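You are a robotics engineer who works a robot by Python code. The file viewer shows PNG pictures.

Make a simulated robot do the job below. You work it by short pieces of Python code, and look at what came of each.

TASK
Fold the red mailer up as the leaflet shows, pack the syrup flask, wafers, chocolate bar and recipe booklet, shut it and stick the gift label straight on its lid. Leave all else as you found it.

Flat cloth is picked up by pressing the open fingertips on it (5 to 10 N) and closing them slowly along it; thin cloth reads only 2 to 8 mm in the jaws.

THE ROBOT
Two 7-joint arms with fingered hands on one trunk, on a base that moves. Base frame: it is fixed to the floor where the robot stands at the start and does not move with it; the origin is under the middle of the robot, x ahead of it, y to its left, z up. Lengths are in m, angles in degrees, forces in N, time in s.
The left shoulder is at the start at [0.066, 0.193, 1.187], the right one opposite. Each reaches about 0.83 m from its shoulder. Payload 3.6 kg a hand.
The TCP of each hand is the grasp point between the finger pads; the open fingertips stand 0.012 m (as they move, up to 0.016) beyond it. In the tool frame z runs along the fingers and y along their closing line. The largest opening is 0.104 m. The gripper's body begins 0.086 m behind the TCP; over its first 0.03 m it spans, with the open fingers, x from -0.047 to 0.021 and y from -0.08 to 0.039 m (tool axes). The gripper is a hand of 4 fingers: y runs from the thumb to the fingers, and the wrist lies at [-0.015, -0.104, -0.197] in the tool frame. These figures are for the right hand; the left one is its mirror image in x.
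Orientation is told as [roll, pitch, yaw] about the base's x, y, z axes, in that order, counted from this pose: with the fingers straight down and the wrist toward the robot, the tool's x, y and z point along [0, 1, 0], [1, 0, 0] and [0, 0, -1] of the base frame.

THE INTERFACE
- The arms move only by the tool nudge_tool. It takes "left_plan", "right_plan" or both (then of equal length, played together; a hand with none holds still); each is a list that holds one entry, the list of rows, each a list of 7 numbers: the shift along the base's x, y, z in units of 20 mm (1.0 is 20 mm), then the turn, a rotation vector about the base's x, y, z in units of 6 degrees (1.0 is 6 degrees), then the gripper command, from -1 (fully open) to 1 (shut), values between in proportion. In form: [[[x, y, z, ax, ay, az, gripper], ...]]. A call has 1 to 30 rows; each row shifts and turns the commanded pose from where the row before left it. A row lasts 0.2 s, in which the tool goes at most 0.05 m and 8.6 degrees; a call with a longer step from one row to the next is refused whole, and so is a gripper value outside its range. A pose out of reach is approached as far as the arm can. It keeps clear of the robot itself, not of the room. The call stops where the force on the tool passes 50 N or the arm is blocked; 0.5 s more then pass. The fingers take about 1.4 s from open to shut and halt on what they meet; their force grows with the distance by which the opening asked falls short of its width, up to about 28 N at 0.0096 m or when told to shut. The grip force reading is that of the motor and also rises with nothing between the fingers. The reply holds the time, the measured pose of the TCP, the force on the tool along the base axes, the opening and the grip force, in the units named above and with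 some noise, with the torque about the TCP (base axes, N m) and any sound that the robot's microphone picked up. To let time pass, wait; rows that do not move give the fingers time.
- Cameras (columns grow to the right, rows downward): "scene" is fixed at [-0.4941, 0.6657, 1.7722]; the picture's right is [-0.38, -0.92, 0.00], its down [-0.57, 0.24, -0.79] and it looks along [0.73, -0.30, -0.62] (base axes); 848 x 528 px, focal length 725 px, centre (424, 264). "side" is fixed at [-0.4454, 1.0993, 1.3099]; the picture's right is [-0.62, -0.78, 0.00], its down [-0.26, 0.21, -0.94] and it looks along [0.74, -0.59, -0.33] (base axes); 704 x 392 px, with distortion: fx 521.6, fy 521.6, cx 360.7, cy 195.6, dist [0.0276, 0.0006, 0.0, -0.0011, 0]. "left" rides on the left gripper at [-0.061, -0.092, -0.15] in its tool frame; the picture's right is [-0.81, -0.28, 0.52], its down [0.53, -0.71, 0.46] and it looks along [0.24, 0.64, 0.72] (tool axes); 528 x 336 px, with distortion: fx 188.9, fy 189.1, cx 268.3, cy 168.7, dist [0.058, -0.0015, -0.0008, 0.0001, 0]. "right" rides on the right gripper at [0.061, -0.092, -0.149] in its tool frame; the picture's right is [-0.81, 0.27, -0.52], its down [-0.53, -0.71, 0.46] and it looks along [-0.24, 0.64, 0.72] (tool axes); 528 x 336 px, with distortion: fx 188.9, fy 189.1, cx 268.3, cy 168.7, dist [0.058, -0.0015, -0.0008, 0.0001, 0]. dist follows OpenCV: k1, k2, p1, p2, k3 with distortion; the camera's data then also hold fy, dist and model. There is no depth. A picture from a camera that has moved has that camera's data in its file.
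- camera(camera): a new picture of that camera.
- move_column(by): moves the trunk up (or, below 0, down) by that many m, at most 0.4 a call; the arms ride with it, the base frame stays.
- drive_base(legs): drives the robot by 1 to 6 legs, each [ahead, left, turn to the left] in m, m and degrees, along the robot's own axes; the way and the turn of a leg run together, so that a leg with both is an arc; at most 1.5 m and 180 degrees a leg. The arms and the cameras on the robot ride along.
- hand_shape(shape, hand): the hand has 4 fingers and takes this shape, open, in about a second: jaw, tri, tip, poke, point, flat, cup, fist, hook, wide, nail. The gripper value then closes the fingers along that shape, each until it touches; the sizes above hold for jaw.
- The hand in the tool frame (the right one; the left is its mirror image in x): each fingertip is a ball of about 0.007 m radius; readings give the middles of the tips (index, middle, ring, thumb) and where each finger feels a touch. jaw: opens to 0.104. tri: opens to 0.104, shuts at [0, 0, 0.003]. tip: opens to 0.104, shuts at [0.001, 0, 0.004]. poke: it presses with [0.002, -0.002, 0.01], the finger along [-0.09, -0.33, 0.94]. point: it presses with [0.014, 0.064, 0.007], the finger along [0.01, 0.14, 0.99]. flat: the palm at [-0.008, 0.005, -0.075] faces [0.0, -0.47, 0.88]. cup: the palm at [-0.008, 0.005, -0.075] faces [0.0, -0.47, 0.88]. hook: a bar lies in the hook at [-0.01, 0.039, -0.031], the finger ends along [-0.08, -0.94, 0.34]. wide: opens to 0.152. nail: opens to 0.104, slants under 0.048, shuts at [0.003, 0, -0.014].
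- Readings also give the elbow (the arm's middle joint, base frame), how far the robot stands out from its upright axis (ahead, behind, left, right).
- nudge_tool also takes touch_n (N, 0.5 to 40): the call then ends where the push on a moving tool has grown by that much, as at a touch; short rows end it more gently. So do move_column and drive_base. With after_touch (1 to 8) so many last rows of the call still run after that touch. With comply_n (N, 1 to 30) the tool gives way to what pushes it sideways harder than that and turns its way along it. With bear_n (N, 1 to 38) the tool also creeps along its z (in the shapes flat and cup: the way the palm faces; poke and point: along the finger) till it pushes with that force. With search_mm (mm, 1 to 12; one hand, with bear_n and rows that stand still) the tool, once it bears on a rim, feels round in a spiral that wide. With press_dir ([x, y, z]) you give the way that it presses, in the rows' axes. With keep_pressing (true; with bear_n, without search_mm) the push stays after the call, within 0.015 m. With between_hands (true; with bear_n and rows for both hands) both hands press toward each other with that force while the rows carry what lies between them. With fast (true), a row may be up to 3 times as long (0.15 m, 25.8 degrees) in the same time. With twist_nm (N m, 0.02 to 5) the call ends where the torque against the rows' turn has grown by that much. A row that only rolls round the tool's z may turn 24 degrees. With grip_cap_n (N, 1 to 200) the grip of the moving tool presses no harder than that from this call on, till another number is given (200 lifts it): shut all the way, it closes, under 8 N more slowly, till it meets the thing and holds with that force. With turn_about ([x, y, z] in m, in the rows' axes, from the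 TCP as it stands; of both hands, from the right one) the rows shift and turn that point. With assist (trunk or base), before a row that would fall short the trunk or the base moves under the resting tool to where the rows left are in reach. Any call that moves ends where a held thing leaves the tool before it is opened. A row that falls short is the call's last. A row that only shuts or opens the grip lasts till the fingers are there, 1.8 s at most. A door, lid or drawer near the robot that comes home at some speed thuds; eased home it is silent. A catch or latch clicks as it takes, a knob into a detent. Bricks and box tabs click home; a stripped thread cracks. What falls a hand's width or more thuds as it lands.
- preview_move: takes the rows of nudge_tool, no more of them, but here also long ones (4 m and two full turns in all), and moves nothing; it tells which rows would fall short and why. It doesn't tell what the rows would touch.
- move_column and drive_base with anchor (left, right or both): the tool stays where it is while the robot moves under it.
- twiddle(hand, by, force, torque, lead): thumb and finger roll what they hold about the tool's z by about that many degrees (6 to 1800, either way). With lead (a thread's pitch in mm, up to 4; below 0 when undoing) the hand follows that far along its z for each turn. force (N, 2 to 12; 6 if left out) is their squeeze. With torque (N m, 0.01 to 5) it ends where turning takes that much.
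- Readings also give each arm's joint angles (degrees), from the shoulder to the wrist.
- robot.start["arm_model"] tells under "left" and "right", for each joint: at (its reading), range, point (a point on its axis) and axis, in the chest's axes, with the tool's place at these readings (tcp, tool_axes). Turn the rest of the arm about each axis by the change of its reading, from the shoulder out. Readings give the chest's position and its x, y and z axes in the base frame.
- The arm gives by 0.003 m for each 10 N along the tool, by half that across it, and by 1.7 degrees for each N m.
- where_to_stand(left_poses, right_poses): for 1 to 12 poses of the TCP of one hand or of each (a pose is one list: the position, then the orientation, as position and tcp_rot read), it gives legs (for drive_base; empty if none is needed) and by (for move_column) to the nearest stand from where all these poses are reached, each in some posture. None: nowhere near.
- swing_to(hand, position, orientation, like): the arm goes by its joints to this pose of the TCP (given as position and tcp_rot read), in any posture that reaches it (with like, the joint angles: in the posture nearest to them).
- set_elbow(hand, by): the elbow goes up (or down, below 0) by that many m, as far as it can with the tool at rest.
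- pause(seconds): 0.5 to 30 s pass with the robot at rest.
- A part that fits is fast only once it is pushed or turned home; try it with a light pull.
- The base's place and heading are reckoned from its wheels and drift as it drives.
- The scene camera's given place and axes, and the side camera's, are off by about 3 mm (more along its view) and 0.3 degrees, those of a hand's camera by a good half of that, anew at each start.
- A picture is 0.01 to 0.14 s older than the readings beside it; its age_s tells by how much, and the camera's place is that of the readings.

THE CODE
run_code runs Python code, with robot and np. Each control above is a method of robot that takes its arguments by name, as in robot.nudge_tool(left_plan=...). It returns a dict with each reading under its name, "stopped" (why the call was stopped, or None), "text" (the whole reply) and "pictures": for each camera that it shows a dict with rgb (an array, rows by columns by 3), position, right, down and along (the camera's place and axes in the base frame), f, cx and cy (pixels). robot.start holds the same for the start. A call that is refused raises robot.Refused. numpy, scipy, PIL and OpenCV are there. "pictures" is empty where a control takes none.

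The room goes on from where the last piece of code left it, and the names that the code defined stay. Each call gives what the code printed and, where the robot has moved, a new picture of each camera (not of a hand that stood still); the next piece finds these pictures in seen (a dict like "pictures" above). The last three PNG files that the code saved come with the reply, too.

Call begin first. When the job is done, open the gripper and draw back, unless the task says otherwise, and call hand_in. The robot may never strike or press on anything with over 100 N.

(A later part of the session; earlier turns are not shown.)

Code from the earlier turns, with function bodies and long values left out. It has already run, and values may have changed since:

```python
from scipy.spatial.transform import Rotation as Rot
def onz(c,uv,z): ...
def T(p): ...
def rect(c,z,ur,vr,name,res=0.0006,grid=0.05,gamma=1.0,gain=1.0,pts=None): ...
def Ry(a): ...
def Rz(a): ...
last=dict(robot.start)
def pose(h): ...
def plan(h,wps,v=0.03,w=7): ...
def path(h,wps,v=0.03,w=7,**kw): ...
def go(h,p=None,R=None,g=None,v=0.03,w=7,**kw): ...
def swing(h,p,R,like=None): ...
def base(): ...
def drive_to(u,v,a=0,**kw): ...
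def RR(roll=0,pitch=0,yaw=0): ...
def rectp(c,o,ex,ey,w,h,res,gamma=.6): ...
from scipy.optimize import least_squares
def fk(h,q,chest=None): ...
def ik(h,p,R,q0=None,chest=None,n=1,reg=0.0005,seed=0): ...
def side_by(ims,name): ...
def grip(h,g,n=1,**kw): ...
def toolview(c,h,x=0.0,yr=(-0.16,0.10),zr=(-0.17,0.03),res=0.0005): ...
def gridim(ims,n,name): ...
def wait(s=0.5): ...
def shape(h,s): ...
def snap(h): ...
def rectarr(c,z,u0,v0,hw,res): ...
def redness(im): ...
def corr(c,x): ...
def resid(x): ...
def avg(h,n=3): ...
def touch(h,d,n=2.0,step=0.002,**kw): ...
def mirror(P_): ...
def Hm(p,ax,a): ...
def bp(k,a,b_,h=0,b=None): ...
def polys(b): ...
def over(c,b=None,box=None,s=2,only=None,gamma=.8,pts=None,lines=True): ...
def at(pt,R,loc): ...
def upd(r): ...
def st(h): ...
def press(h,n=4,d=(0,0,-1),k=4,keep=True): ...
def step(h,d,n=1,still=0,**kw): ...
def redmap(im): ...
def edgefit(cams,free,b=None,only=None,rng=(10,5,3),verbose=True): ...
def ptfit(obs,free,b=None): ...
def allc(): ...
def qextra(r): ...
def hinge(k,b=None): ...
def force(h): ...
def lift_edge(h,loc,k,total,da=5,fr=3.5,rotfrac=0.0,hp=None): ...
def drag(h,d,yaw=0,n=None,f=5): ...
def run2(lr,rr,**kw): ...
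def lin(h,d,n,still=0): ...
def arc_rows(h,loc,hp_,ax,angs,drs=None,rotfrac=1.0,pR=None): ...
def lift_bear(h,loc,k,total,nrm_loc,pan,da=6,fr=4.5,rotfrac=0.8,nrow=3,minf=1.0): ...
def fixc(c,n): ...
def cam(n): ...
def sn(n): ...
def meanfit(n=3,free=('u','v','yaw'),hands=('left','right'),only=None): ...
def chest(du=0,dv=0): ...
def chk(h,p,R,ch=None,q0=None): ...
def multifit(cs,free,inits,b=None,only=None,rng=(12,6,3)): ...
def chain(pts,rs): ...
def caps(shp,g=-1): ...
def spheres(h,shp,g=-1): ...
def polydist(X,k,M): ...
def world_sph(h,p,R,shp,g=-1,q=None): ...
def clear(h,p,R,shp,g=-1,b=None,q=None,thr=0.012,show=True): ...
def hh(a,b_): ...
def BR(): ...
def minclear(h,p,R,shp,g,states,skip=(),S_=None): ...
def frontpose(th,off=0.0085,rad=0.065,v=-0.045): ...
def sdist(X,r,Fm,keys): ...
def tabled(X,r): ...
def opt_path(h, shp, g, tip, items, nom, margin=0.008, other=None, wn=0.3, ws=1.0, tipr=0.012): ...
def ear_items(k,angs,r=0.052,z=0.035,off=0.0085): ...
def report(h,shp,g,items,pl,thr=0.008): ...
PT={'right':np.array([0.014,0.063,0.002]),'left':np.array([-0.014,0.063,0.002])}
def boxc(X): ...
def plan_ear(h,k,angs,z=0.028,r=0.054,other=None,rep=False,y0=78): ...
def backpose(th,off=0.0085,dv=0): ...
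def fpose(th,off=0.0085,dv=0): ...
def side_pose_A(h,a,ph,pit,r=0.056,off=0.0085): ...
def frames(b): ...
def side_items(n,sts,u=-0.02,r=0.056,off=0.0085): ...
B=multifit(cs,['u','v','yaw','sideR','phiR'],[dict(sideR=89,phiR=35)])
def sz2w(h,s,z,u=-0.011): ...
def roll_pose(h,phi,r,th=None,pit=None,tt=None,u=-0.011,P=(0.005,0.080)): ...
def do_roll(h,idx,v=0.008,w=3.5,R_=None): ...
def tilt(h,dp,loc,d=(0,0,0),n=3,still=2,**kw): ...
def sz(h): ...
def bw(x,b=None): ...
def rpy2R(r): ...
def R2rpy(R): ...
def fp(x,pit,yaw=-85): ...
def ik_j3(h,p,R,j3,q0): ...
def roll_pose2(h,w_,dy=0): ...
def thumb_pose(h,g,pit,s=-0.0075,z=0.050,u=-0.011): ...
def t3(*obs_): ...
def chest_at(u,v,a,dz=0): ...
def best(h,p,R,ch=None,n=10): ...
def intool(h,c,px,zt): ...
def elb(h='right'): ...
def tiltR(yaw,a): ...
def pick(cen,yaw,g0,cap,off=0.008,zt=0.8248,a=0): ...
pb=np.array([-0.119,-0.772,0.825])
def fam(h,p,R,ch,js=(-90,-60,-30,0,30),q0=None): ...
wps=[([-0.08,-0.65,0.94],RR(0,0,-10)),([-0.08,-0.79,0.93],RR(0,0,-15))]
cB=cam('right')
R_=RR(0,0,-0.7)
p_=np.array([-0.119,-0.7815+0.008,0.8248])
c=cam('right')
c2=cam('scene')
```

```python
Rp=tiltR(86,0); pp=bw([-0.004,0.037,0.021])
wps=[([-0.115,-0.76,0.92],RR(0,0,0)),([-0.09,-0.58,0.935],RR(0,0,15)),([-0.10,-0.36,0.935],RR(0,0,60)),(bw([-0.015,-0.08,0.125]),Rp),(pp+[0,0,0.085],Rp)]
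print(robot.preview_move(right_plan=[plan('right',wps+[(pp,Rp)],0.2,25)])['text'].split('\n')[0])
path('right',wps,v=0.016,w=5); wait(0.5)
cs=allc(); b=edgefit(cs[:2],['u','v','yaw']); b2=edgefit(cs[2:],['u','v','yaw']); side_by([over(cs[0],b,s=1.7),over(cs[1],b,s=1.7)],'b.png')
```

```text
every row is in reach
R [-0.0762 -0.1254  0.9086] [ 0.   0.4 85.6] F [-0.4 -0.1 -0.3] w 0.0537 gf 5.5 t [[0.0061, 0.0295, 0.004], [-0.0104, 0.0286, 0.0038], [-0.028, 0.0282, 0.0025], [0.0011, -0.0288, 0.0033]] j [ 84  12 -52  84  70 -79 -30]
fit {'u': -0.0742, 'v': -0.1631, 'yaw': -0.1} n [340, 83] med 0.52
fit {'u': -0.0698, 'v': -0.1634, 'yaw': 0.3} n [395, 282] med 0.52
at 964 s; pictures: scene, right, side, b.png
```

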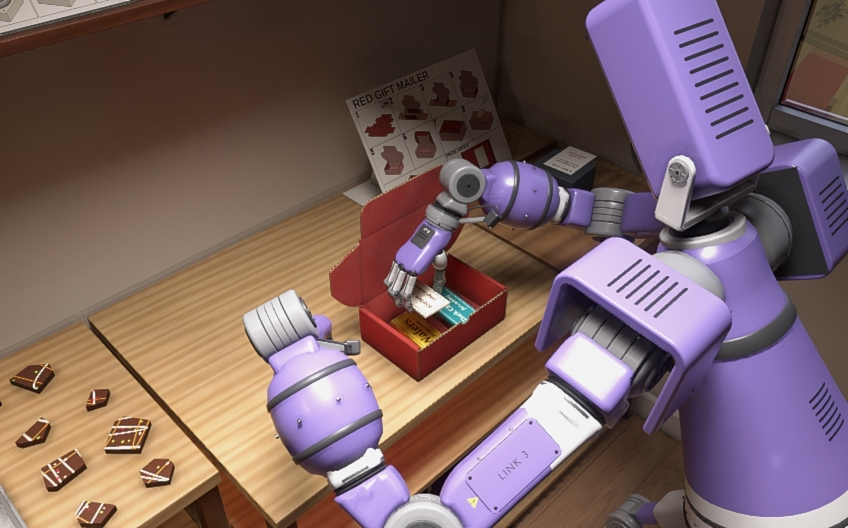

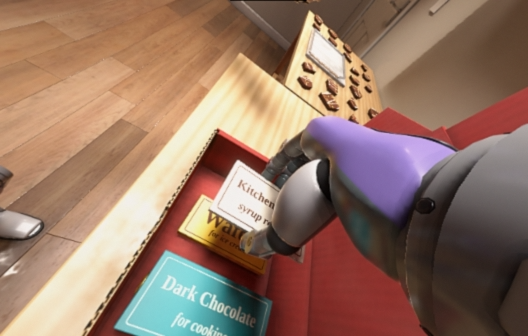

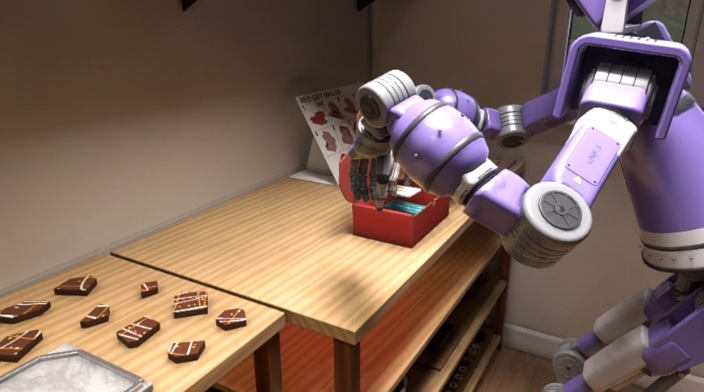

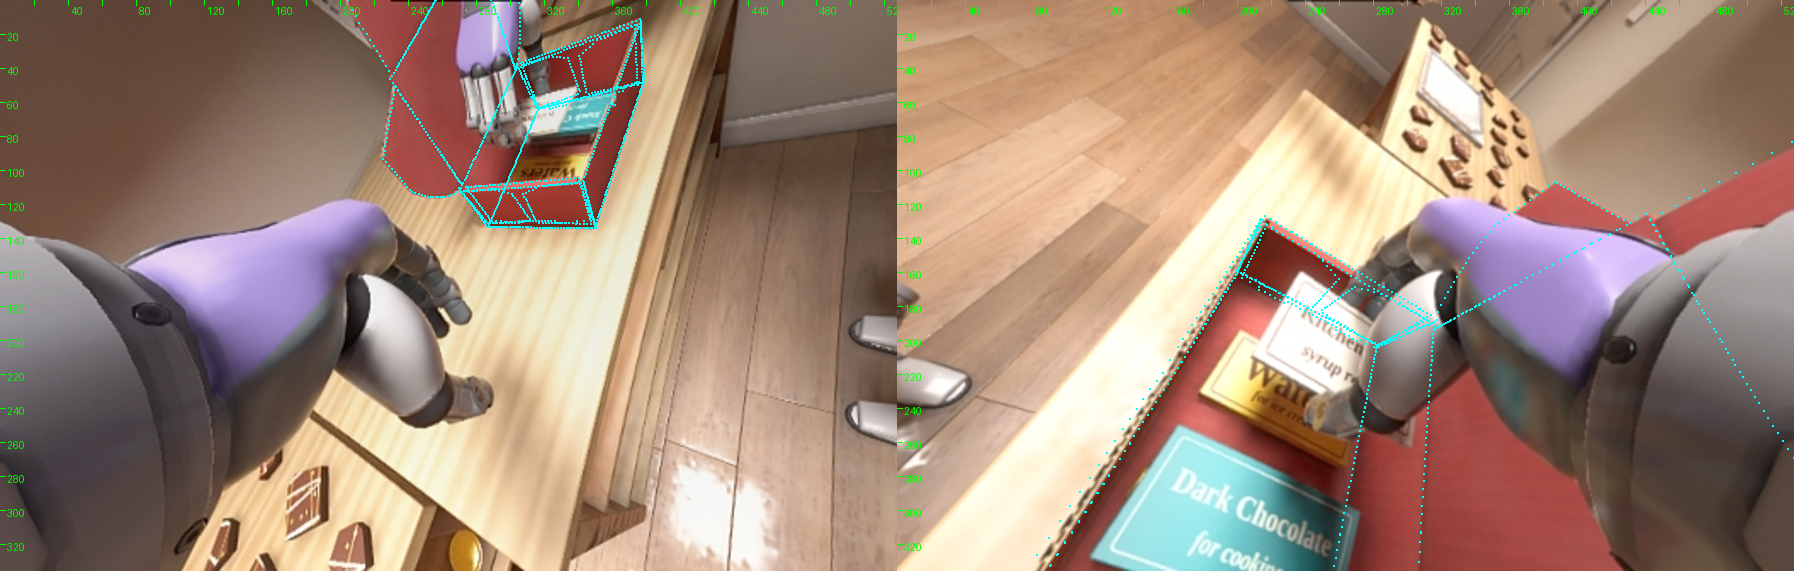

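```python
B.update(u=-0.0735,v=-0.1633,yaw=0.0)
pp=bw([-0.004,0.0355,0.021])
go('right',pp+[0,0,0.045],Rp,v=0.008)
r=touch('right',pp+[0,0,-0.003]-pose('right')[0],n=1.5,step=0.003); print(boxc(pose('right')[0]))
if boxc(pose('right')[0])[2]<0.028:
    grip('right',-0.08,2); grip('right',-0.2,2)
    step('right',[-0.002,0.0,0.10],10,1)
cs=allc(); side_by([over(cs[0],s=1.7,lines=False),over(cs[1],s=1.7,lines=False)],'b.png')
over(cs[2],box=(320,230,520,390),s=4.5,lines=False).save('a.png')
```

```text
R [-0.0774 -0.1283  0.8659] [ 0.1  0.3 86.1] F [-0.5  0.5 -0.1] w 0.0536 gf 6.0 t [[0.0061, 0.0289, 0.0032], [-0.0112, 0.0285, 0.0044], [-0.0274, 0.0286, 0.0037], [-0.0001, -0.0287, 0.0026]] j [ 80  12 -55  81  70 -74 -35]
R [-0.0773 -0.128   0.8212] [ 0.1  0.2 86.1] F [-0.6 -0.4  0.5] w 0.0531 gf 6.1 t [[0.0065, 0.0295, 0.0038], [-0.0104, 0.0282, 0.004], [-0.0267, 0.0283, 0.0008], [-0.0005, -0.0291, 0.0034]] j [ 77  12 -56  77  68 -70 -39]
[-0.0038  0.0353  0.0197]
R [-0.0785 -0.1275  0.819 ] [ 0.2 -0.2 86.1] F [0.2 0.1 1.1] w 0.0561 gf 0.1 t [None, None, None, [-0.0001, -0.0297, 0.0028]] j [ 77  12 -56  77  68 -70 -39]
R [-0.0784 -0.1275  0.8189] [ 0.2 -0.2 86.1] F [0.2 0.1 0.3] w 0.0621 gf 0.1 t  j [ 77  12 -56  77  68 -70 -39]
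R [-0.079  -0.1291  0.9201] [ 0.2 -0.2 86.1] F [-0.3  0.3  0.3] w 0.0621 gf 0.1 t  j [ 84  12 -52  85  72 -80 -30]
at 973 s; pictures: scene, right, side, b.png, a.png
```

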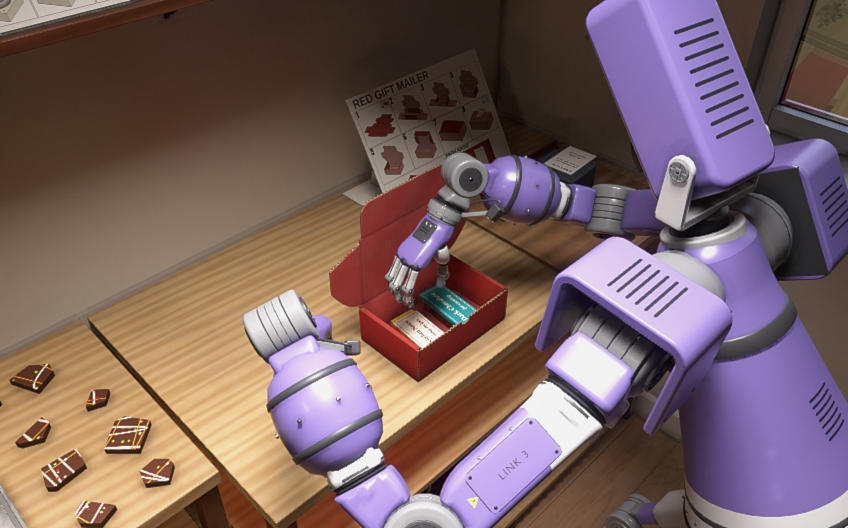

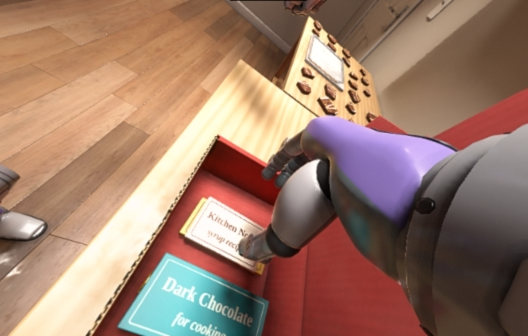

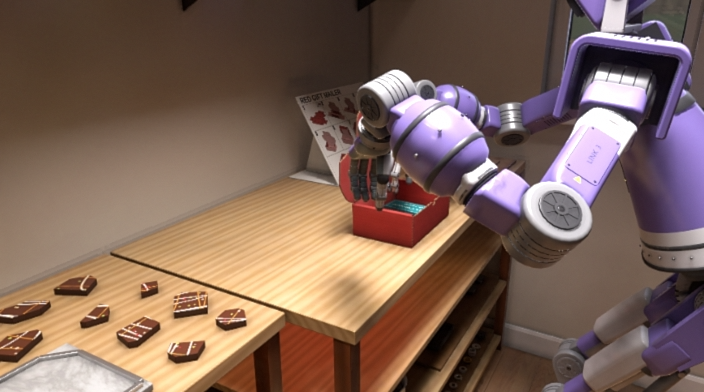

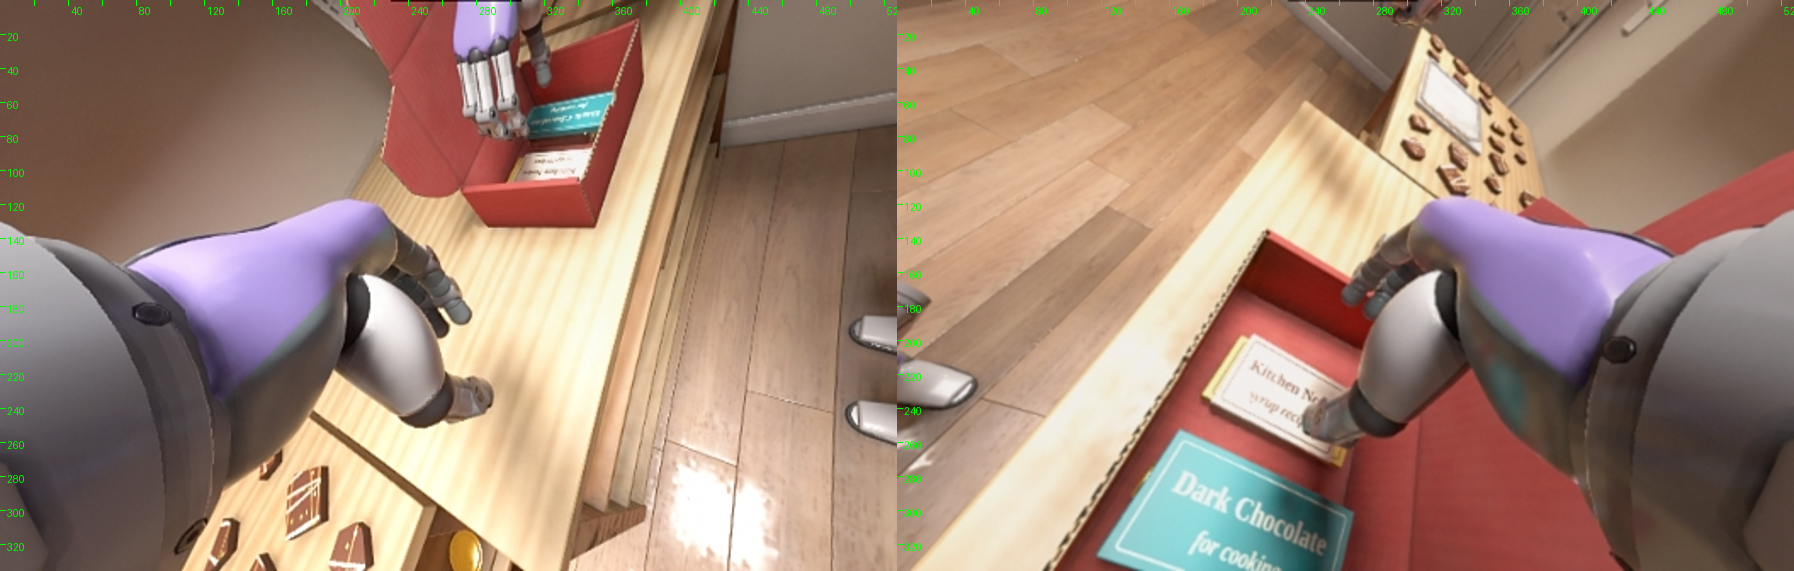

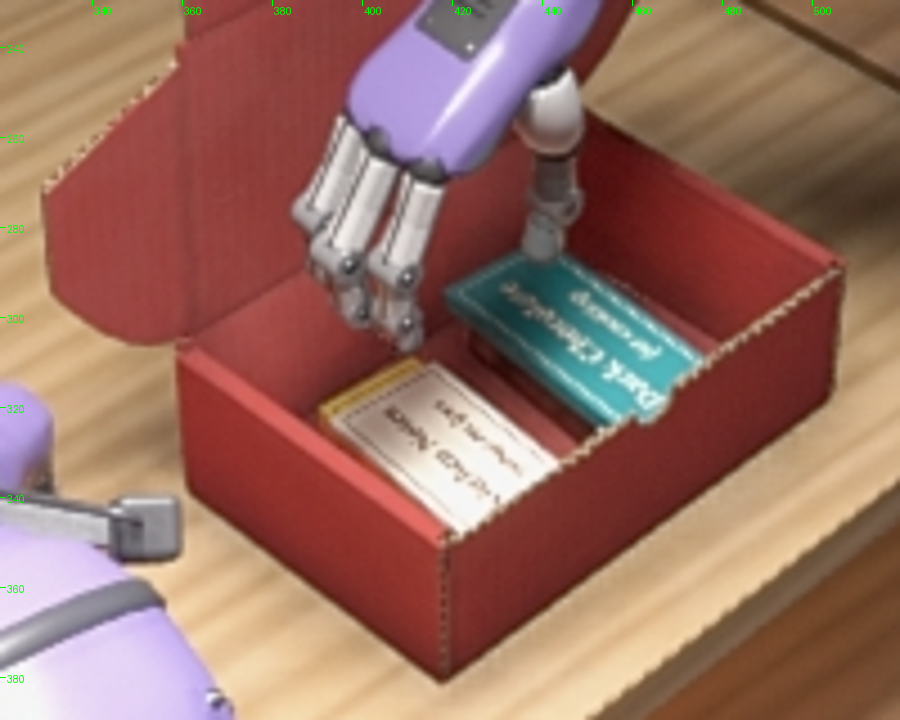

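```python
B.update(back=85.4,lid=6.5,tuck=2.7,dustL=1.7,dustR=2.2)
def tuck_pose(h,v,r=0.05,b=None,dp=0):
    b=B if b is None else b; tot=b['back']+b['lid']+b['tuck']-90
    return bp('tuck',0.303+r,v,0,b),Rz(b['yaw'])@RR(0,-tot+dp,0)
def dust_items(k,angs,r=0.057,a=0.246,off=0.0085,b0=None):
    s=1 if k[-1]=='L' else -1; b0=b0 or B
    return [(dict(b0,**{k:t}),bp(k,a,s*(0.1065+r),-off,dict(b0,**{k:t})),k) for t in angs]
def plan_dust(h,k,angs,other=None,pit=-50,rep=False):
    s=1 if h=='right' else -1; it=dust_items(k,angs)
    nom=[(0,pit,s*np.interp(a,[0,60,137],[92,82,55])) for a in angs]
    pl=opt_path(h,'point',-1,PT[h],it,nom,other=other)
    if rep: report(h,'point',-1,it,pl)
    return [(p,R) for p,R,_ in pl]
pT,RTk=tuck_pose('right',0.045); print(pT,R2rpy(RTk))
dang=[-14,0,20,40,60,80,100,120,136]
oth=world_sph('right',pT,RTk,'jaw',0.95)
pld=plan_dust('left','dustL',dang,other=oth[:2])
for stand in [(-0.589,-0.212,0,0),(-0.56,-0.15,0,0),(-0.56,-0.15,0,0.08)]:
    print(stand); ch=chest_at(*stand); best('right',pT,RTk,ch,n=6)
    for i in (0,4,8): print('  ',dang[i],R2rpy(pld[i][1]).round(0)); best('left',*pld[i],ch,n=5)
```

```text
[-0.     -0.1183  1.0778] [ 0.  -4.6  0. ]
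(-0.589, -0.212, 0, 0)
     r [129.   7. -89.  83.  60. -84.  77.] marg 29 elb [-0.21 -0.41  1.24]
     r [ 126.    7.  -86.   83. -122.   86. -104.] marg 28 elb [-0.21 -0.41  1.23]
   -14 [ -3. -50. -97.]
     none
   60 [ -2. -50. -86.]
     l [ 91.  37. -74.  27. -15.  98.  72.] marg 16 elb [-0.28  0.15  1.07]
     l [  81.   30.  -21.   26.  119. -105.  -99.] marg 9 elb [-0.28  0.14  1.04]
   136 [ -1. -50. -58.]
     l [ 70.  63. -65.  93.  -1.  33.  64.] marg 50 elb [-0.4   0.25  1.06]
     l [ 40.  26.   3.  93. 103. -63. -68.] marg 49 elb [-0.43  0.13  0.91]
     l [-51. 128.  29.  93.  65.  53.  20.] marg 14 elb [-0.32  0.22  1.19]
(-0.56, -0.15, 0, 0)
     r [130.  19. -89. 100.  62. -86.  81.] marg 29 elb [-0.19 -0.41  1.25]
     r [ 126.   19.  -84.  100. -122.   90. -101.] marg 25 elb [-0.19 -0.41  1.23]
   -14 [ -3. -50. -97.]
     none
   60 [ -2. -50. -86.]
     l [ 83.  48. -69.  60. -16.  77.  75.] marg 38 elb [-0.3   0.26  1.06]
     l [ 64.  32. -17.  60. 122. -91. -86.] marg 24 elb [-0.31  0.21  0.98]
     l [-63. 139.  38.  60.  36.  82.  48.] marg 3 elb [-0.24  0.24  1.15]
   136 [ -1. -50. -58.]
     l [ 35.  26.  -4. 105.  98. -53. -63.] marg 39 elb [-0.43  0.18  0.9 ]
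     l [ 74.  63. -75. 105.  16.  21.  47.] marg 39 elb [-0.36  0.31  1.07]
     l [-52. 130.  32. 105.  76.  47.   5.] marg 13 elb [-0.28  0.28  1.19]
(-0.56, -0.15, 0, 0.08)
     r [120.  20. -92. 102.  51. -84.  85.] marg 31 elb [-0.19 -0.41  1.27]
     r [ 107.   19.  -76.  102. -139.   94. -104.] marg 21 elb [-0.19 -0.41  1.21]
   -14 [ -3. -50. -97.]
     none
   60 [ -2. -50. -86.]
     l [ 79.  37. -71.  40. -16.  86.  65.] marg 29 elb [-0.28  0.22  1.1 ]
     l [  67.   27.  -19.   40.  119.  -96. -102.] marg 19 elb [-0.29  0.18  1.06]
   136 [ -1. -50. -58.]
     l [ 74.  56. -85.  92.  28.  31.  31.] marg 51 elb [-0.35  0.29  1.12]
     l [ 51.  51. -52.  92. -14.  29.  62.] marg 51 elb [-0.39  0.28  1.07]
     l [ 32.  20.  -3.  92. 102. -56. -80.] marg 43 elb [-0.44  0.15  0.97]
at 973 s; pictures: none, as the robot has not moved
```

```python
def plan_dust(h,k,angs,other=None,pit=-38,rep=False,y0=82):
    s=1 if h=='right' else -1; it=dust_items(k,angs)
    nom=[(0,pit,s*np.interp(a,[0,60,137],[y0,76,55])) for a in angs]
    pl=opt_path(h,'point',-1,PT[h],it,nom,other=other,wn=1.0)
    if rep: report(h,'point',-1,it,pl)
    return [(p,R) for p,R,_ in pl]
pld=plan_dust('left','dustL',dang,other=oth[:2])
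for (p_,R_),a_ in zip(pld,dang): print(a_,p_.round(3),R2rpy(R_).round(0),hh(world_sph('left',p_,R_,'point'),oth)[0],end=' '); clear('left',p_,R_,'point',b=dict(B,dustL=a_),thr=0.012)
for stand in [(-0.55,-0.12,0,0),(-0.55,-0.08,-15,0),(-0.55,-0.02,-20,0)]:
    print(stand); ch=chest_at(*stand); best('right',pT,RTk,ch,n=5)
    for i in (0,8): print('  ',dang[i]); best('left',*pld[i],ch,n=4)
```

```text
-14 [0.042 0.046 0.933] [ -8. -38. -90.] 0.139      dustL:0@(-14,61,1)
0 [0.025 0.052 0.934] [ -4. -38. -86.] 0.141      dustL:0@(-14,61,1)
20 [0.001 0.052 0.933] [ -2. -38. -82.] 0.141      dustL:0@(-14,61,1)
40 [-0.02   0.045  0.933] [ -1. -38. -79.] 0.139      dustL:1@(-14,61,1)
60 [-0.037  0.032  0.932] [ -1. -38. -76.] 0.134      dustL:2@(-14,61,1)
80 [-0.052  0.014  0.932] [ -0. -38. -71.] 0.125      dustL:2@(-14,61,1)
100 [-0.06  -0.006  0.932] [ -0. -38. -65.] 0.116      dustL:2@(-14,61,1)
120 [-0.061 -0.027  0.932] [ -0. -38. -60.] 0.106      dustL:2@(-14,61,1)
136 [-0.057 -0.042  0.932] [ -0. -38. -55.] 0.097      dustL:2@(-14,61,1)
(-0.55, -0.12, 0, 0)
     r [130.  25. -89. 106.  62. -86.  81.] marg 28 elb [-0.19 -0.41  1.24]
     r [ 128.   25.  -87.  105. -119.   88. -100.] marg 27 elb [-0.19 -0.41  1.24]
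   -14
     none
   136
     l [ 96.  64. -96. 118. 102.   3. -32.] marg 26 elb [-0.33  0.35  1.12]
     l [ 41.  43. -22. 118.  79. -38. -31.] marg 26 elb [-0.4   0.28  0.95]
(-0.55, -0.08, -15, 0)
     r [ 129.   12.  -88.   96. -117.   79. -108.] marg 35 elb [-0.25 -0.39  1.24]
     r [127.  12. -86.  96.  61. -81.  71.] marg 34 elb [-0.25 -0.39  1.23]
     r [  81.  -20.  -28.   96.   -3. -112.   19.] marg 3 elb [-0.26 -0.23  1.03]
   -14
     l [ 90.  55. -74.  54. -22.  81.  85.] marg 34 elb [-0.19  0.28  1.1 ]
     l [ 71.  44. -23.  54. 122. -93. -81.] marg 22 elb [-0.21  0.25  1.03]
     l [122.  16. 143.  54.  95. 112.  45.] marg 3 elb [-0.12  0.12  1.18]
     l [ 122.   16.  143.   54.  -85. -112. -135.] marg 3 elb [-0.12  0.12  1.18]
   136
     l [ 89.  80. -94. 128. 129.  13. -60.] marg 16 elb [-0.29  0.37  1.14]
     l [  31.   72.  -28.  128. -146.   10. -152.] marg 15 elb [-0.33  0.37  1.07]
     l [ 19.  51.  -5. 128.  68. -29. -17.] marg 15 elb [-0.37  0.33  0.98]
     l [ 134.  -17.  144.  128.  -42. -112. -160.] marg 3 elb [-0.16 -0.05  1.25]
(-0.55, -0.02, -20, 0)
     r [ 129.   15.  -88.   96. -116.   74. -115.] marg 38 elb [-0.28 -0.37  1.24]
     r [125.  15. -83.  96.  61. -78.  63.] marg 36 elb [-0.28 -0.37  1.22]
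   -14
     l [ 88.  61. -73.  66. -20.  70.  86.] marg 44 elb [-0.18  0.33  1.1 ]
     l [ 62.  44. -14.  65. 119. -86. -75.] marg 28 elb [-0.2   0.29  1.01]
     l [126.  13. 142.  65.  98. 110.  40.] marg 4 elb [-0.11  0.12  1.2 ]
     l [ 125.   11.  139.   65.  -80. -112. -139.] marg 3 elb [-0.11  0.12  1.2 ]
   136
     l [  95.   77. -101.  131.  144.   24.  -74.] marg 12 elb [-0.23  0.39  1.14]
     l [ 21.  48.  -9. 131.  46. -31.   2.] marg 12 elb [-0.34  0.36  0.97]
     l [  27.   61.  -21.  131. -152.   22. -153.] marg 12 elb [-0.3   0.39  1.02]
at 973 s; pictures: none, as the robot has not moved
```

```python
path('right',[(bw([-0.05,-0.02,0.16]),tiltR(70,0)),([-0.16,-0.30,1.02],RR(0,0,15),0.3)],v=0.02,w=6,grip_cap_n=200)
go('left',[-0.14,0.16,1.0],RR(0,-15,-45),v=0.02,w=5)
drive_to(-0.555,-0.06,-15); st('left'); st('right')
shape('left','point')
cs=allc(); b=edgefit(cs[:2],['u','v','yaw','back','lid','tuck','dustL','dustR']); b2=edgefit(cs[2:],['u','v','yaw','back','lid','tuck']); side_by([over(cs[0],b,s=1.7),over(cs[1],b,s=1.7)],'b.png')
```

```text
R [-0.1611 -0.3005  1.0195] [ 0.  -0.2 14.9] F [0.2 0.  0.3] w 0.0381 gf 0.0 t  j [  87   42  -48  138   53 -105   59]
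L [-0.1409  0.1587  1.0015] [ -0.1 -14.8 -45.2] F [-0.9  0.1  0. ] w 0.0326 gf 0.0 t  j [ 33  52  26 106  91 -87 -37]
(array([-0.5542, -0.0545]), np.float64(-14.853360260468186))
L [-0.0283  0.1832  1.0014] [ -0.1 -14.7 -60. ] F [ 0.5 -0.4 -0.9] w 0.0326 gf 0.1 t  j [ 33  52  26 106  91 -87 -37]
R [-0.1669 -0.2564  1.0193] [ 0.  -0.1 -0.1] F [-0.2  0.5 -0.6] w 0.0383 gf 0.0 t  j [  86   42  -48  138   52 -104   58]
point [[-0.0143, 0.0621, 0.0], [0.0088, -0.0068, -0.0574], [0.0254, -0.0097, -0.0636], [-0.0175, 0.0303, -0.0263]] 0.0961
fit {'u': -0.0752, 'v': -0.1636, 'yaw': -0.2, 'back': 84.6, 'lid': 7.7, 'tuck': 2.1, 'dustL': 1.4, 'dustR': 3.0} n [375, 303] med 0.75
fit {'u': -0.0688, 'v': -0.1632, 'yaw': -0.0, 'back': 85.8, 'lid': 6.4, 'tuck': 2.9} n [230, 109] med 0.51
at 983 s; pictures: scene, right, left, side, b.png
```

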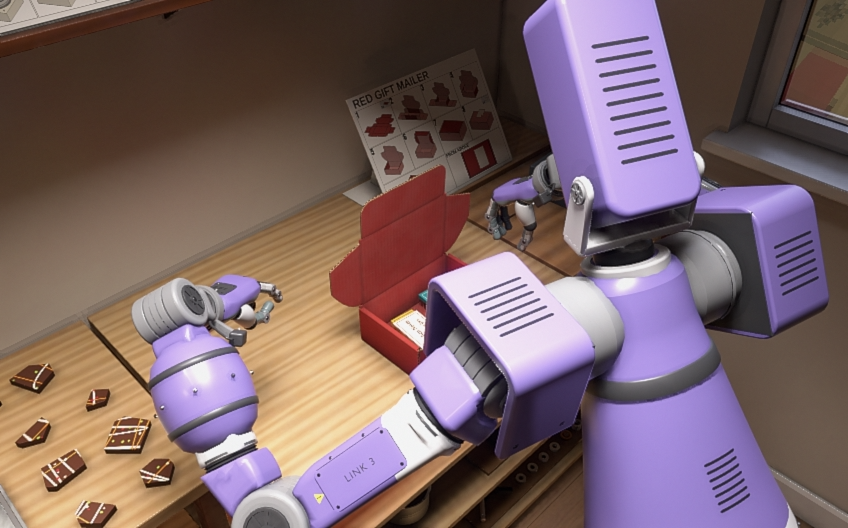

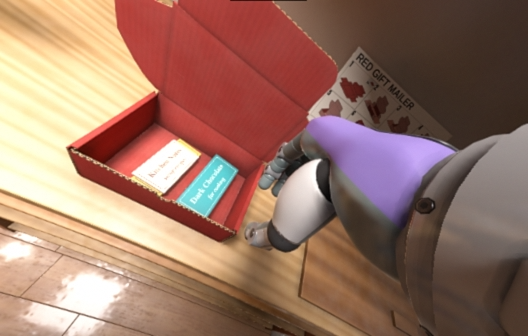

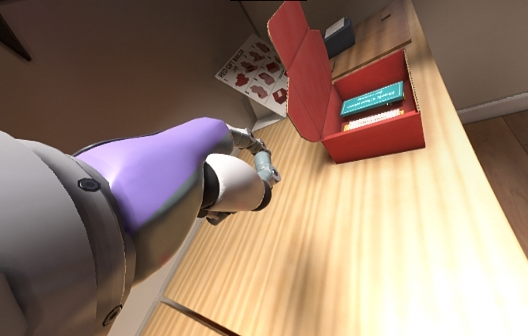

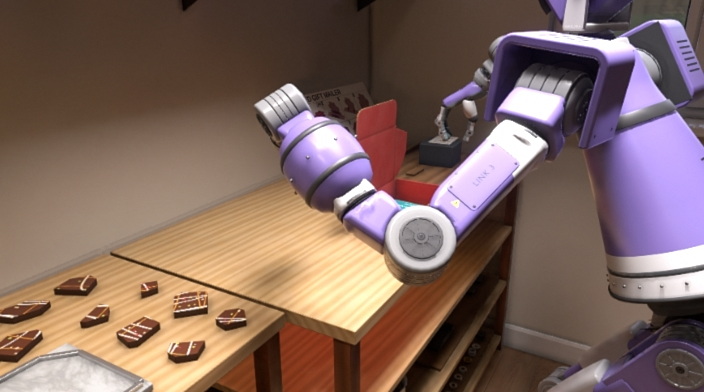

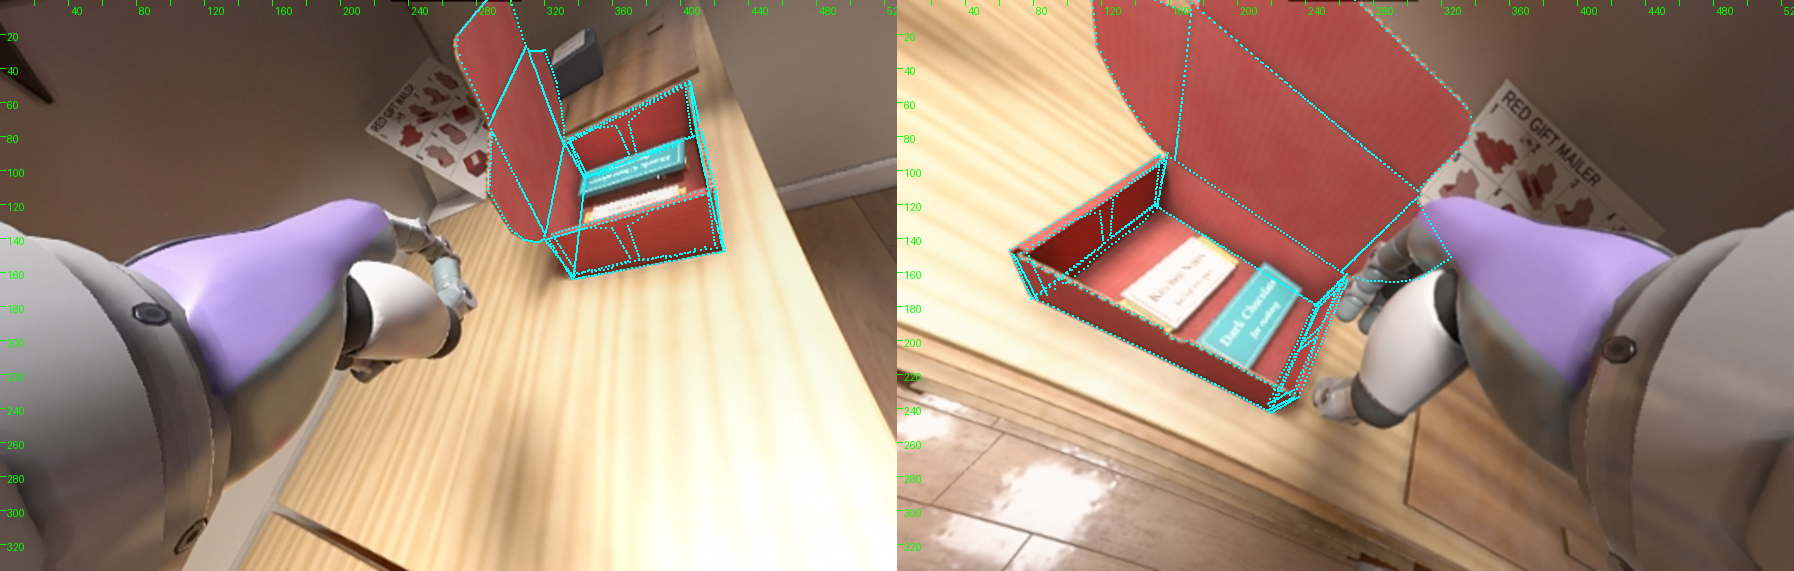

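```python
B.update(u=b['u'],v=b['v'],yaw=b['yaw'],back=85.0,lid=7.2,tuck=2.3)
for z_ in (1.3,1.35,1.4,1.45,1.5): print(z_,T(onz(cs[2],(100,30),z_)).round(2),end='; ')
print()
pT,RTk=tuck_pose('right',0.045,r=0.047)
wps=[([-0.11,-0.17,1.125],RTk,0.3),(pT+[-0.003,0,0.05],RTk),(pT,RTk)]
print(robot.preview_move(right_plan=[plan('right',wps,0.1,25)])['text'].split('\n')[0])
for p_,R_,*_ in wps: clear('right',p_,R_,'jaw',0.3,thr=0.03)
clear('right',(wps[0][0]+wps[1][0])/2,RTk,'jaw',0.3,thr=0.03);
```

```text
1.3 [0.51 0.09 1.3 ]; 1.35 [0.37 0.14 1.35]; 1.4 [0.23 0.19 1.4 ]; 1.45 [0.09 0.24 1.45]; 1.5 [-0.05  0.3   1.5 ]; 
every row is in reach
     
     tuck:24@(0,-25,3)
     tuck:16@(0,-25,3)
     tuck:28@(6,25,4)
at 983 s; pictures: scene, side
```

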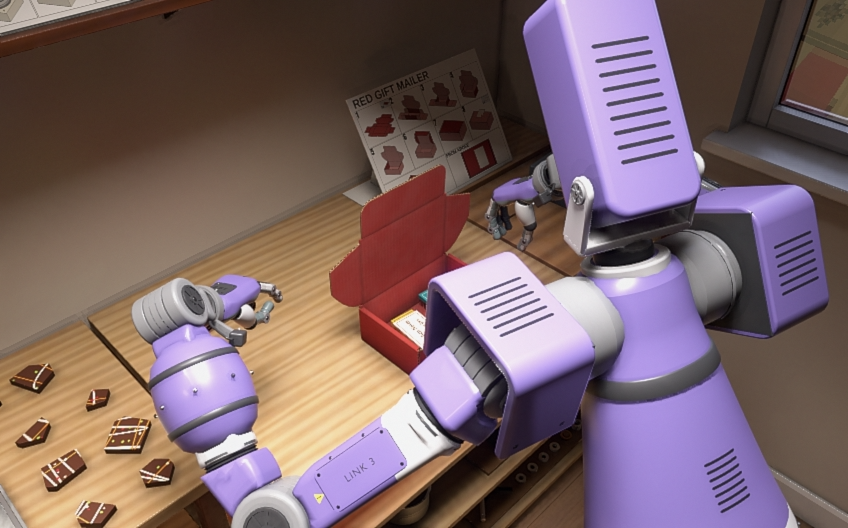

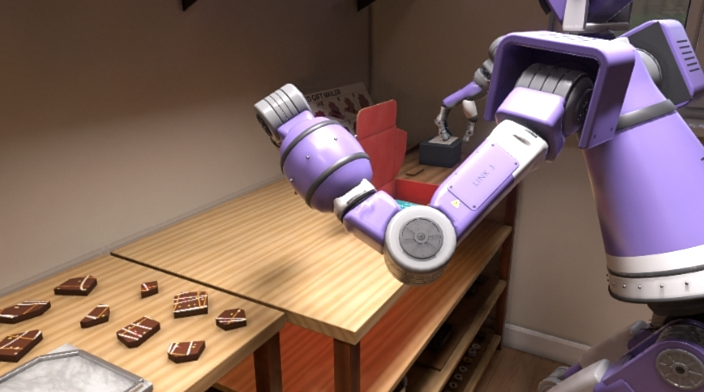

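```python
r=path('right',wps[:2],v=0.02,w=5)
if not r['stopped']:
    go('right',pT,RTk,v=0.01); grip('right',0.75,1,grip_cap_n=22); grip('right',1,3,grip_cap_n=22)
oth=world_sph('right',*pose('right'),'jaw',0.95,np.array(last['right_joint angles']))
dang=[-14,0,15,30,45,60,75,90,105,120,135]
pld=plan_dust('left','dustL',dang,other=oth[:2])
pa,Ra=pld[0]
print(robot.preview_move(left_plan=[plan('left',[(pa+[-0.005,0.05,0.01],Ra)]+pld,0.1,25)])['text'].split('\n')[0])
cs=allc(); side_by([over(cs[0],s=1.7),over(cs[1],s=1.7)],'b.png')
```

```text
R [-0.004  -0.1184  1.1252] [-0.1 -4.5 -0.3] F [-0.6 -0.2 -0.4] w 0.0383 gf 0.0 t  j [121  12 -72  93  58 -90  62]
R [-0.0015 -0.1184  1.0742] [-0.2 -4.7 -0.3] F [ 0.5  0.2 -0.4] w 0.0383 gf 0.0 t  j [116  13 -75  96  52 -87  64]
R [-0.0016 -0.1182  1.0742] [-0.2 -4.5 -0.3] F [-0.2 -0.4 -0.1] w 0.0105 gf 0.0 t  j [116  13 -75  96  52 -88  64]
R [-0.0014 -0.1186  1.0737] [-0.3 -4.5 -0.2] F [-0.2 -0.4  0.4] w 0.0 gf 21.6 t [[0.0047, 0.0009, 0.0037], [-0.0108, 0.0009, 0.0038], [-0.0291, 0.0, 0.0004], [0.0003, -0.0021, 0.0024]] j [116  13 -75  96  52 -87  64]
every row is in reach
at 990 s; pictures: scene, right, side, b.png
```

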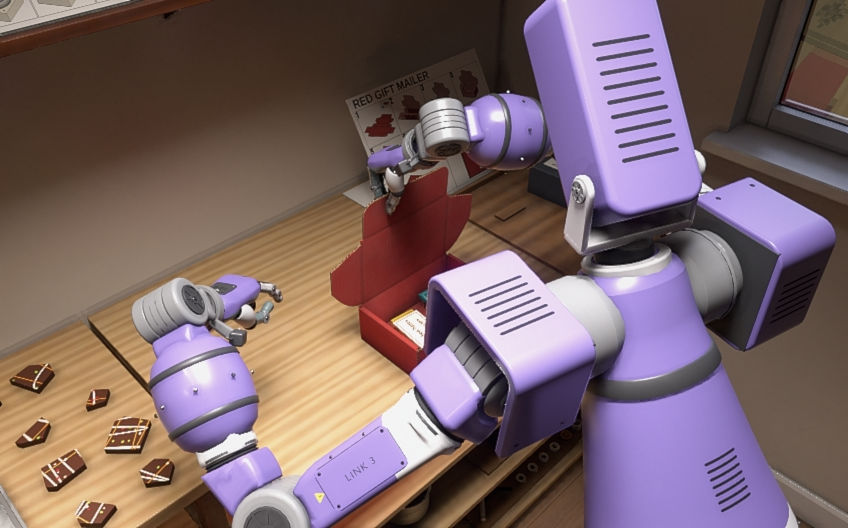

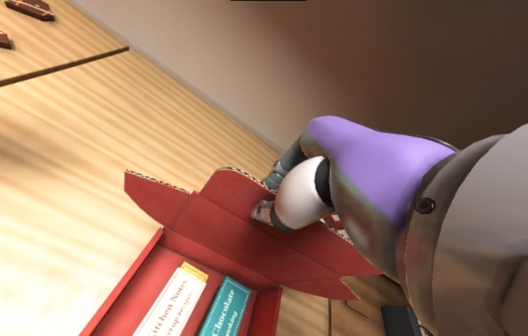

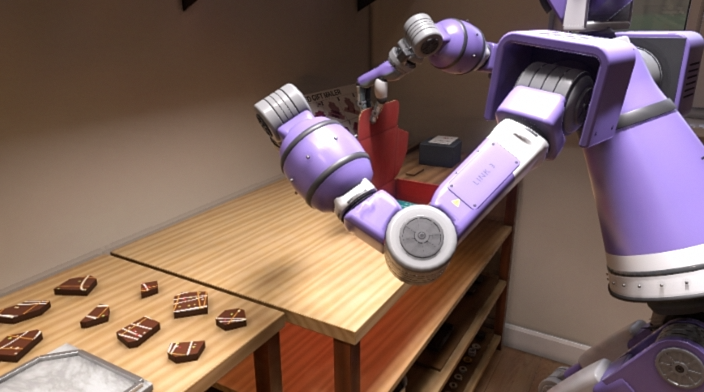

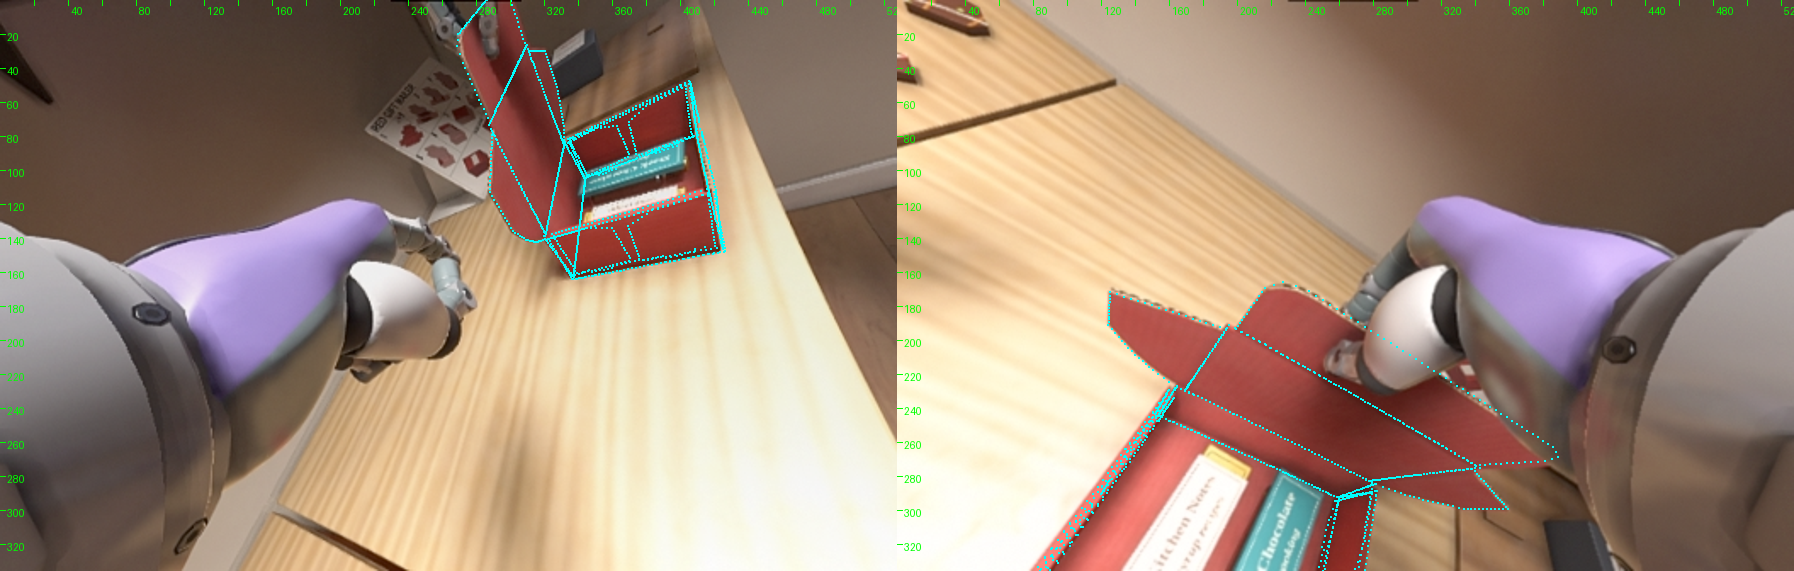

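```python
path('left',[(pa+[-0.005,0.05,0.01],Ra),(pa,Ra)],v=0.015,w=5)
for i in range(1,6):
    print(dang[i],end=' '); r=go('left',*pld[i],v=0.008,w=4)
    if r['stopped'] or np.linalg.norm(force('left'))>5: break
st('right')
cs=allc(); b=edgefit(cs[:2],['u','v','yaw','lid','tuck','dustL'],b=dict(B,dustL=60)); side_by([over(cs[0],b,s=1.7),over(cs[1],b,s=1.7)],'b.png')
```

```text
L [0.0411 0.0477 0.9338] [ -8.1 -37.5 -90. ] F [-0.3  0.   0. ] w 0.0961 gf 0.1 t  j [  70   32   -3   51  101 -101  -78]
0 L [0.0238 0.0509 0.9335] [ -4.  -37.4 -86. ] F [ 0.6 -0.3 -0.8] w 0.0961 gf 0.1 t  j [ 57  34   4  70 102 -93 -72]
15 L [0.0067 0.0522 0.9346] [ -2.2 -37.6 -82.7] F [ 1.6  0.2 -0.4] w 0.0 gf 0.1 t [[-0.019, 0.0629, 0.001], None, None, None] j [ 48  34   8  82 102 -87 -68]
30 L [-0.0133  0.049   0.9329] [ -1.2 -38.1 -80. ] F [1.4 1.9 1. ] w 0.0 gf 0.0 t [[-0.018, 0.0671, 0.0053], None, None, None] j [ 41  33  12  90 101 -83 -65]
45 L [-0.0248  0.0432  0.932 ] [ -0.5 -37.9 -78.1] F [1.8 2.4 1.4] w 0.0 gf 0.0 t [[-0.0193, 0.0672, 0.0044], None, None, None] j [ 37  32  13  97  99 -80 -62]
60 L [-0.0391  0.0307  0.9327] [ -0.4 -37.7 -76.7] F [ 1.3  1.6 -1.1] w 0.0 gf 0.0 t [[-0.0193, 0.0659, 0.0065], None, None, None] j [ 33  32  13 103  98 -76 -59]
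R [-0.0017 -0.1182  1.074 ] [-0.1 -4.6 -0.1] F [ 0.4 -1.  -0.4] w 0.0 gf 21.9 t [[0.0074, -0.0001, 0.0038], [-0.0127, 0.0004, 0.0044], [-0.0283, 0.0006, 0.0002], [-0.0013, -0.003, 0.0033]] j [116  13 -75  96  53 -88  64]
fit {'u': -0.0799, 'v': -0.1668, 'yaw': 1.3, 'lid': 7.0, 'tuck': 1.1, 'dustL': 56.0} n [293, 163] med 0.88
at 999 s; pictures: scene, left, side, b.png
```

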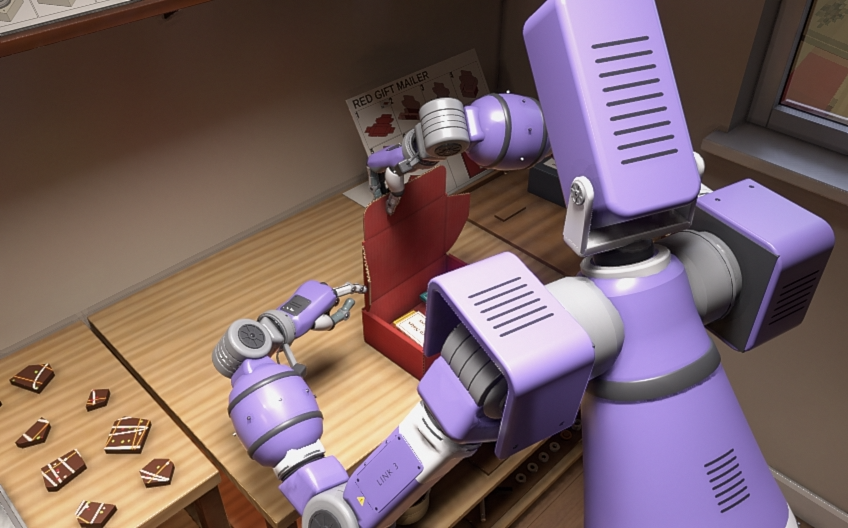

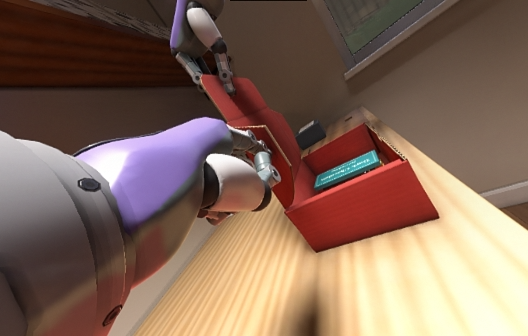

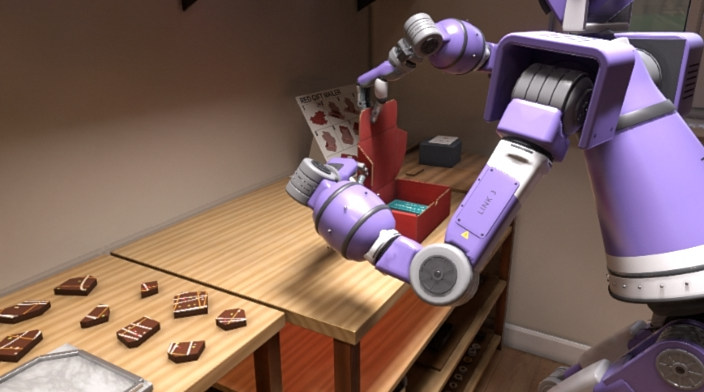

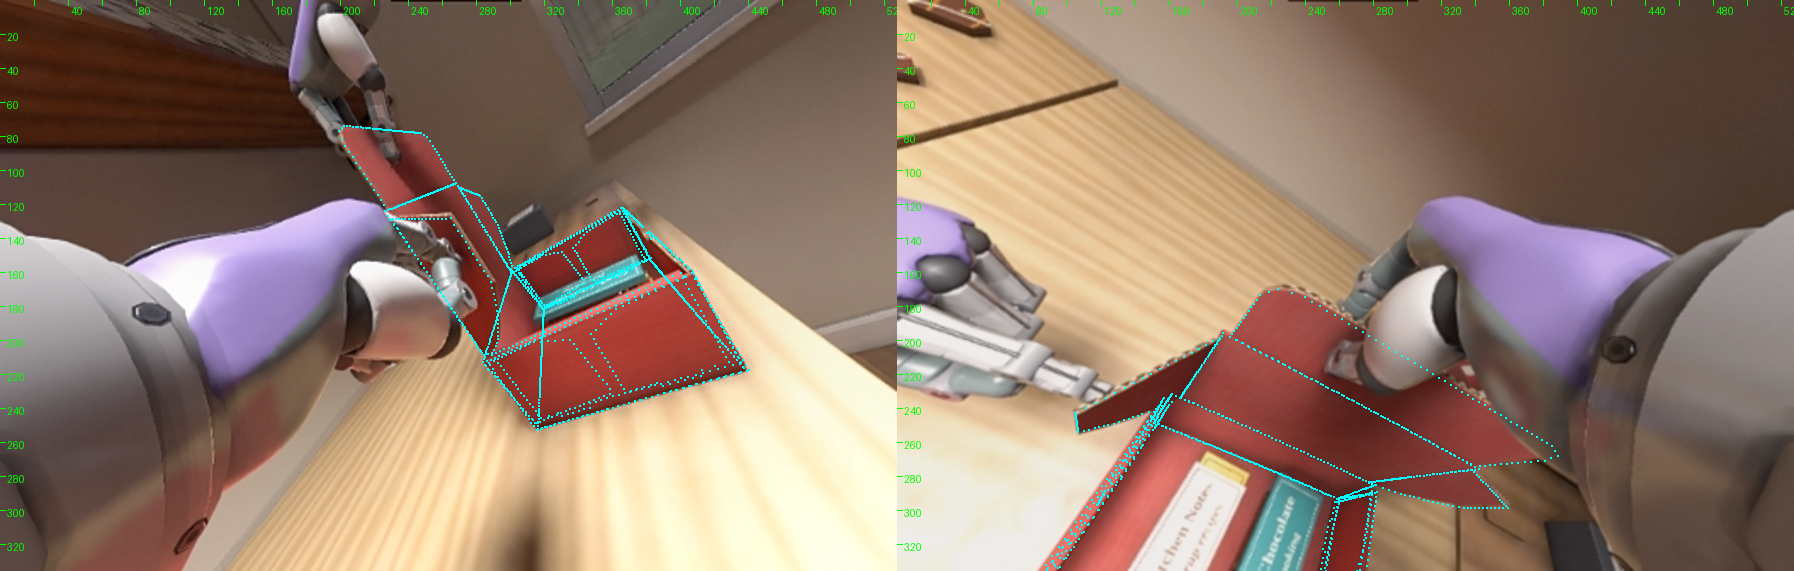

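```python
B.update({k:b[k] for k in ('u','v','yaw','lid','tuck')})
dang=[60,75,90,105,120,134]
pld=plan_dust('left','dustL',dang,other=oth[:2])
for i in range(1,6):
    print(dang[i],end=' '); r=go('left',*pld[i],v=0.008,w=4)
    if r['stopped'] or np.linalg.norm(force('left'))>5: break
st('right')
cs=allc(); b=edgefit(cs[:2],['u','v','yaw','lid','tuck','dustL'],b=dict(B,dustL=130)); side_by([over(cs[0],b,s=1.7),over(cs[1],b,s=1.7)],'b.png')
over(cs[1],b,box=(90,160,290,336),s=5).save('a.png')
```

```text
75 L [-0.0597  0.0153  0.9312] [  0.3 -38.4 -70.7] F [ 1.2  0.7 -0.1] w 0.0 gf 0.0 t [[-0.0176, 0.0696, 0.0049], None, None, None] j [ 26  29  15 113  92 -69 -53]
90 L [-0.0677 -0.0011  0.9327] [ -0.2 -37.7 -66.4] F [0.5 1.6 0.8] w 0.096 gf 0.1 t [[-0.0195, 0.0669, 0.0051], None, None, None] j [ 24  27  14 119  85 -65 -47]
105 L [-0.0703 -0.0129  0.931 ] [  0.1 -38.1 -62.5] F [-0.6  1.9 -0.3] w 0.096 gf 0.1 t [[-0.0186, 0.0672, 0.005], None, None, None] j [ 22  24  13 123  78 -61 -43]
120 L [-0.0715 -0.0308  0.9309] [  0.  -38.1 -58.7] F [ 0.2  2.4 -0.8] w 0.096 gf 0.1 t [[-0.0102, 0.07, 0.0052], None, None, None] j [ 21  22  10 126  70 -59 -38]
134 L [-0.0663 -0.0437  0.9344] [  0.1 -38.1 -54.4] F [-1.7  2.5 -0.5] w 0.096 gf 0.1 t [[-0.0106, 0.0677, 0.0041], None, None, None] j [ 22  19   8 129  61 -58 -32]
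R [-0.0015 -0.119   1.0737] [-0.  -4.6 -0.1] F [ 0.9 -2.6  0.3] w 0.0 gf 22.0 t [[0.002, 0.0012, 0.0037], [-0.0105, 0.0008, 0.0041], [-0.0287, 0.0011, -0.0013], [-0.0018, -0.0017, 0.003]] j [116  13 -75  96  53 -88  64]
fit {'u': -0.0789, 'v': -0.1675, 'yaw': 0.8, 'lid': 8.0, 'tuck': -1.7, 'dustL': 131.3} n [311, 167] med 0.49
at 1005 s; pictures: scene, left, side, b.png, a.png
```

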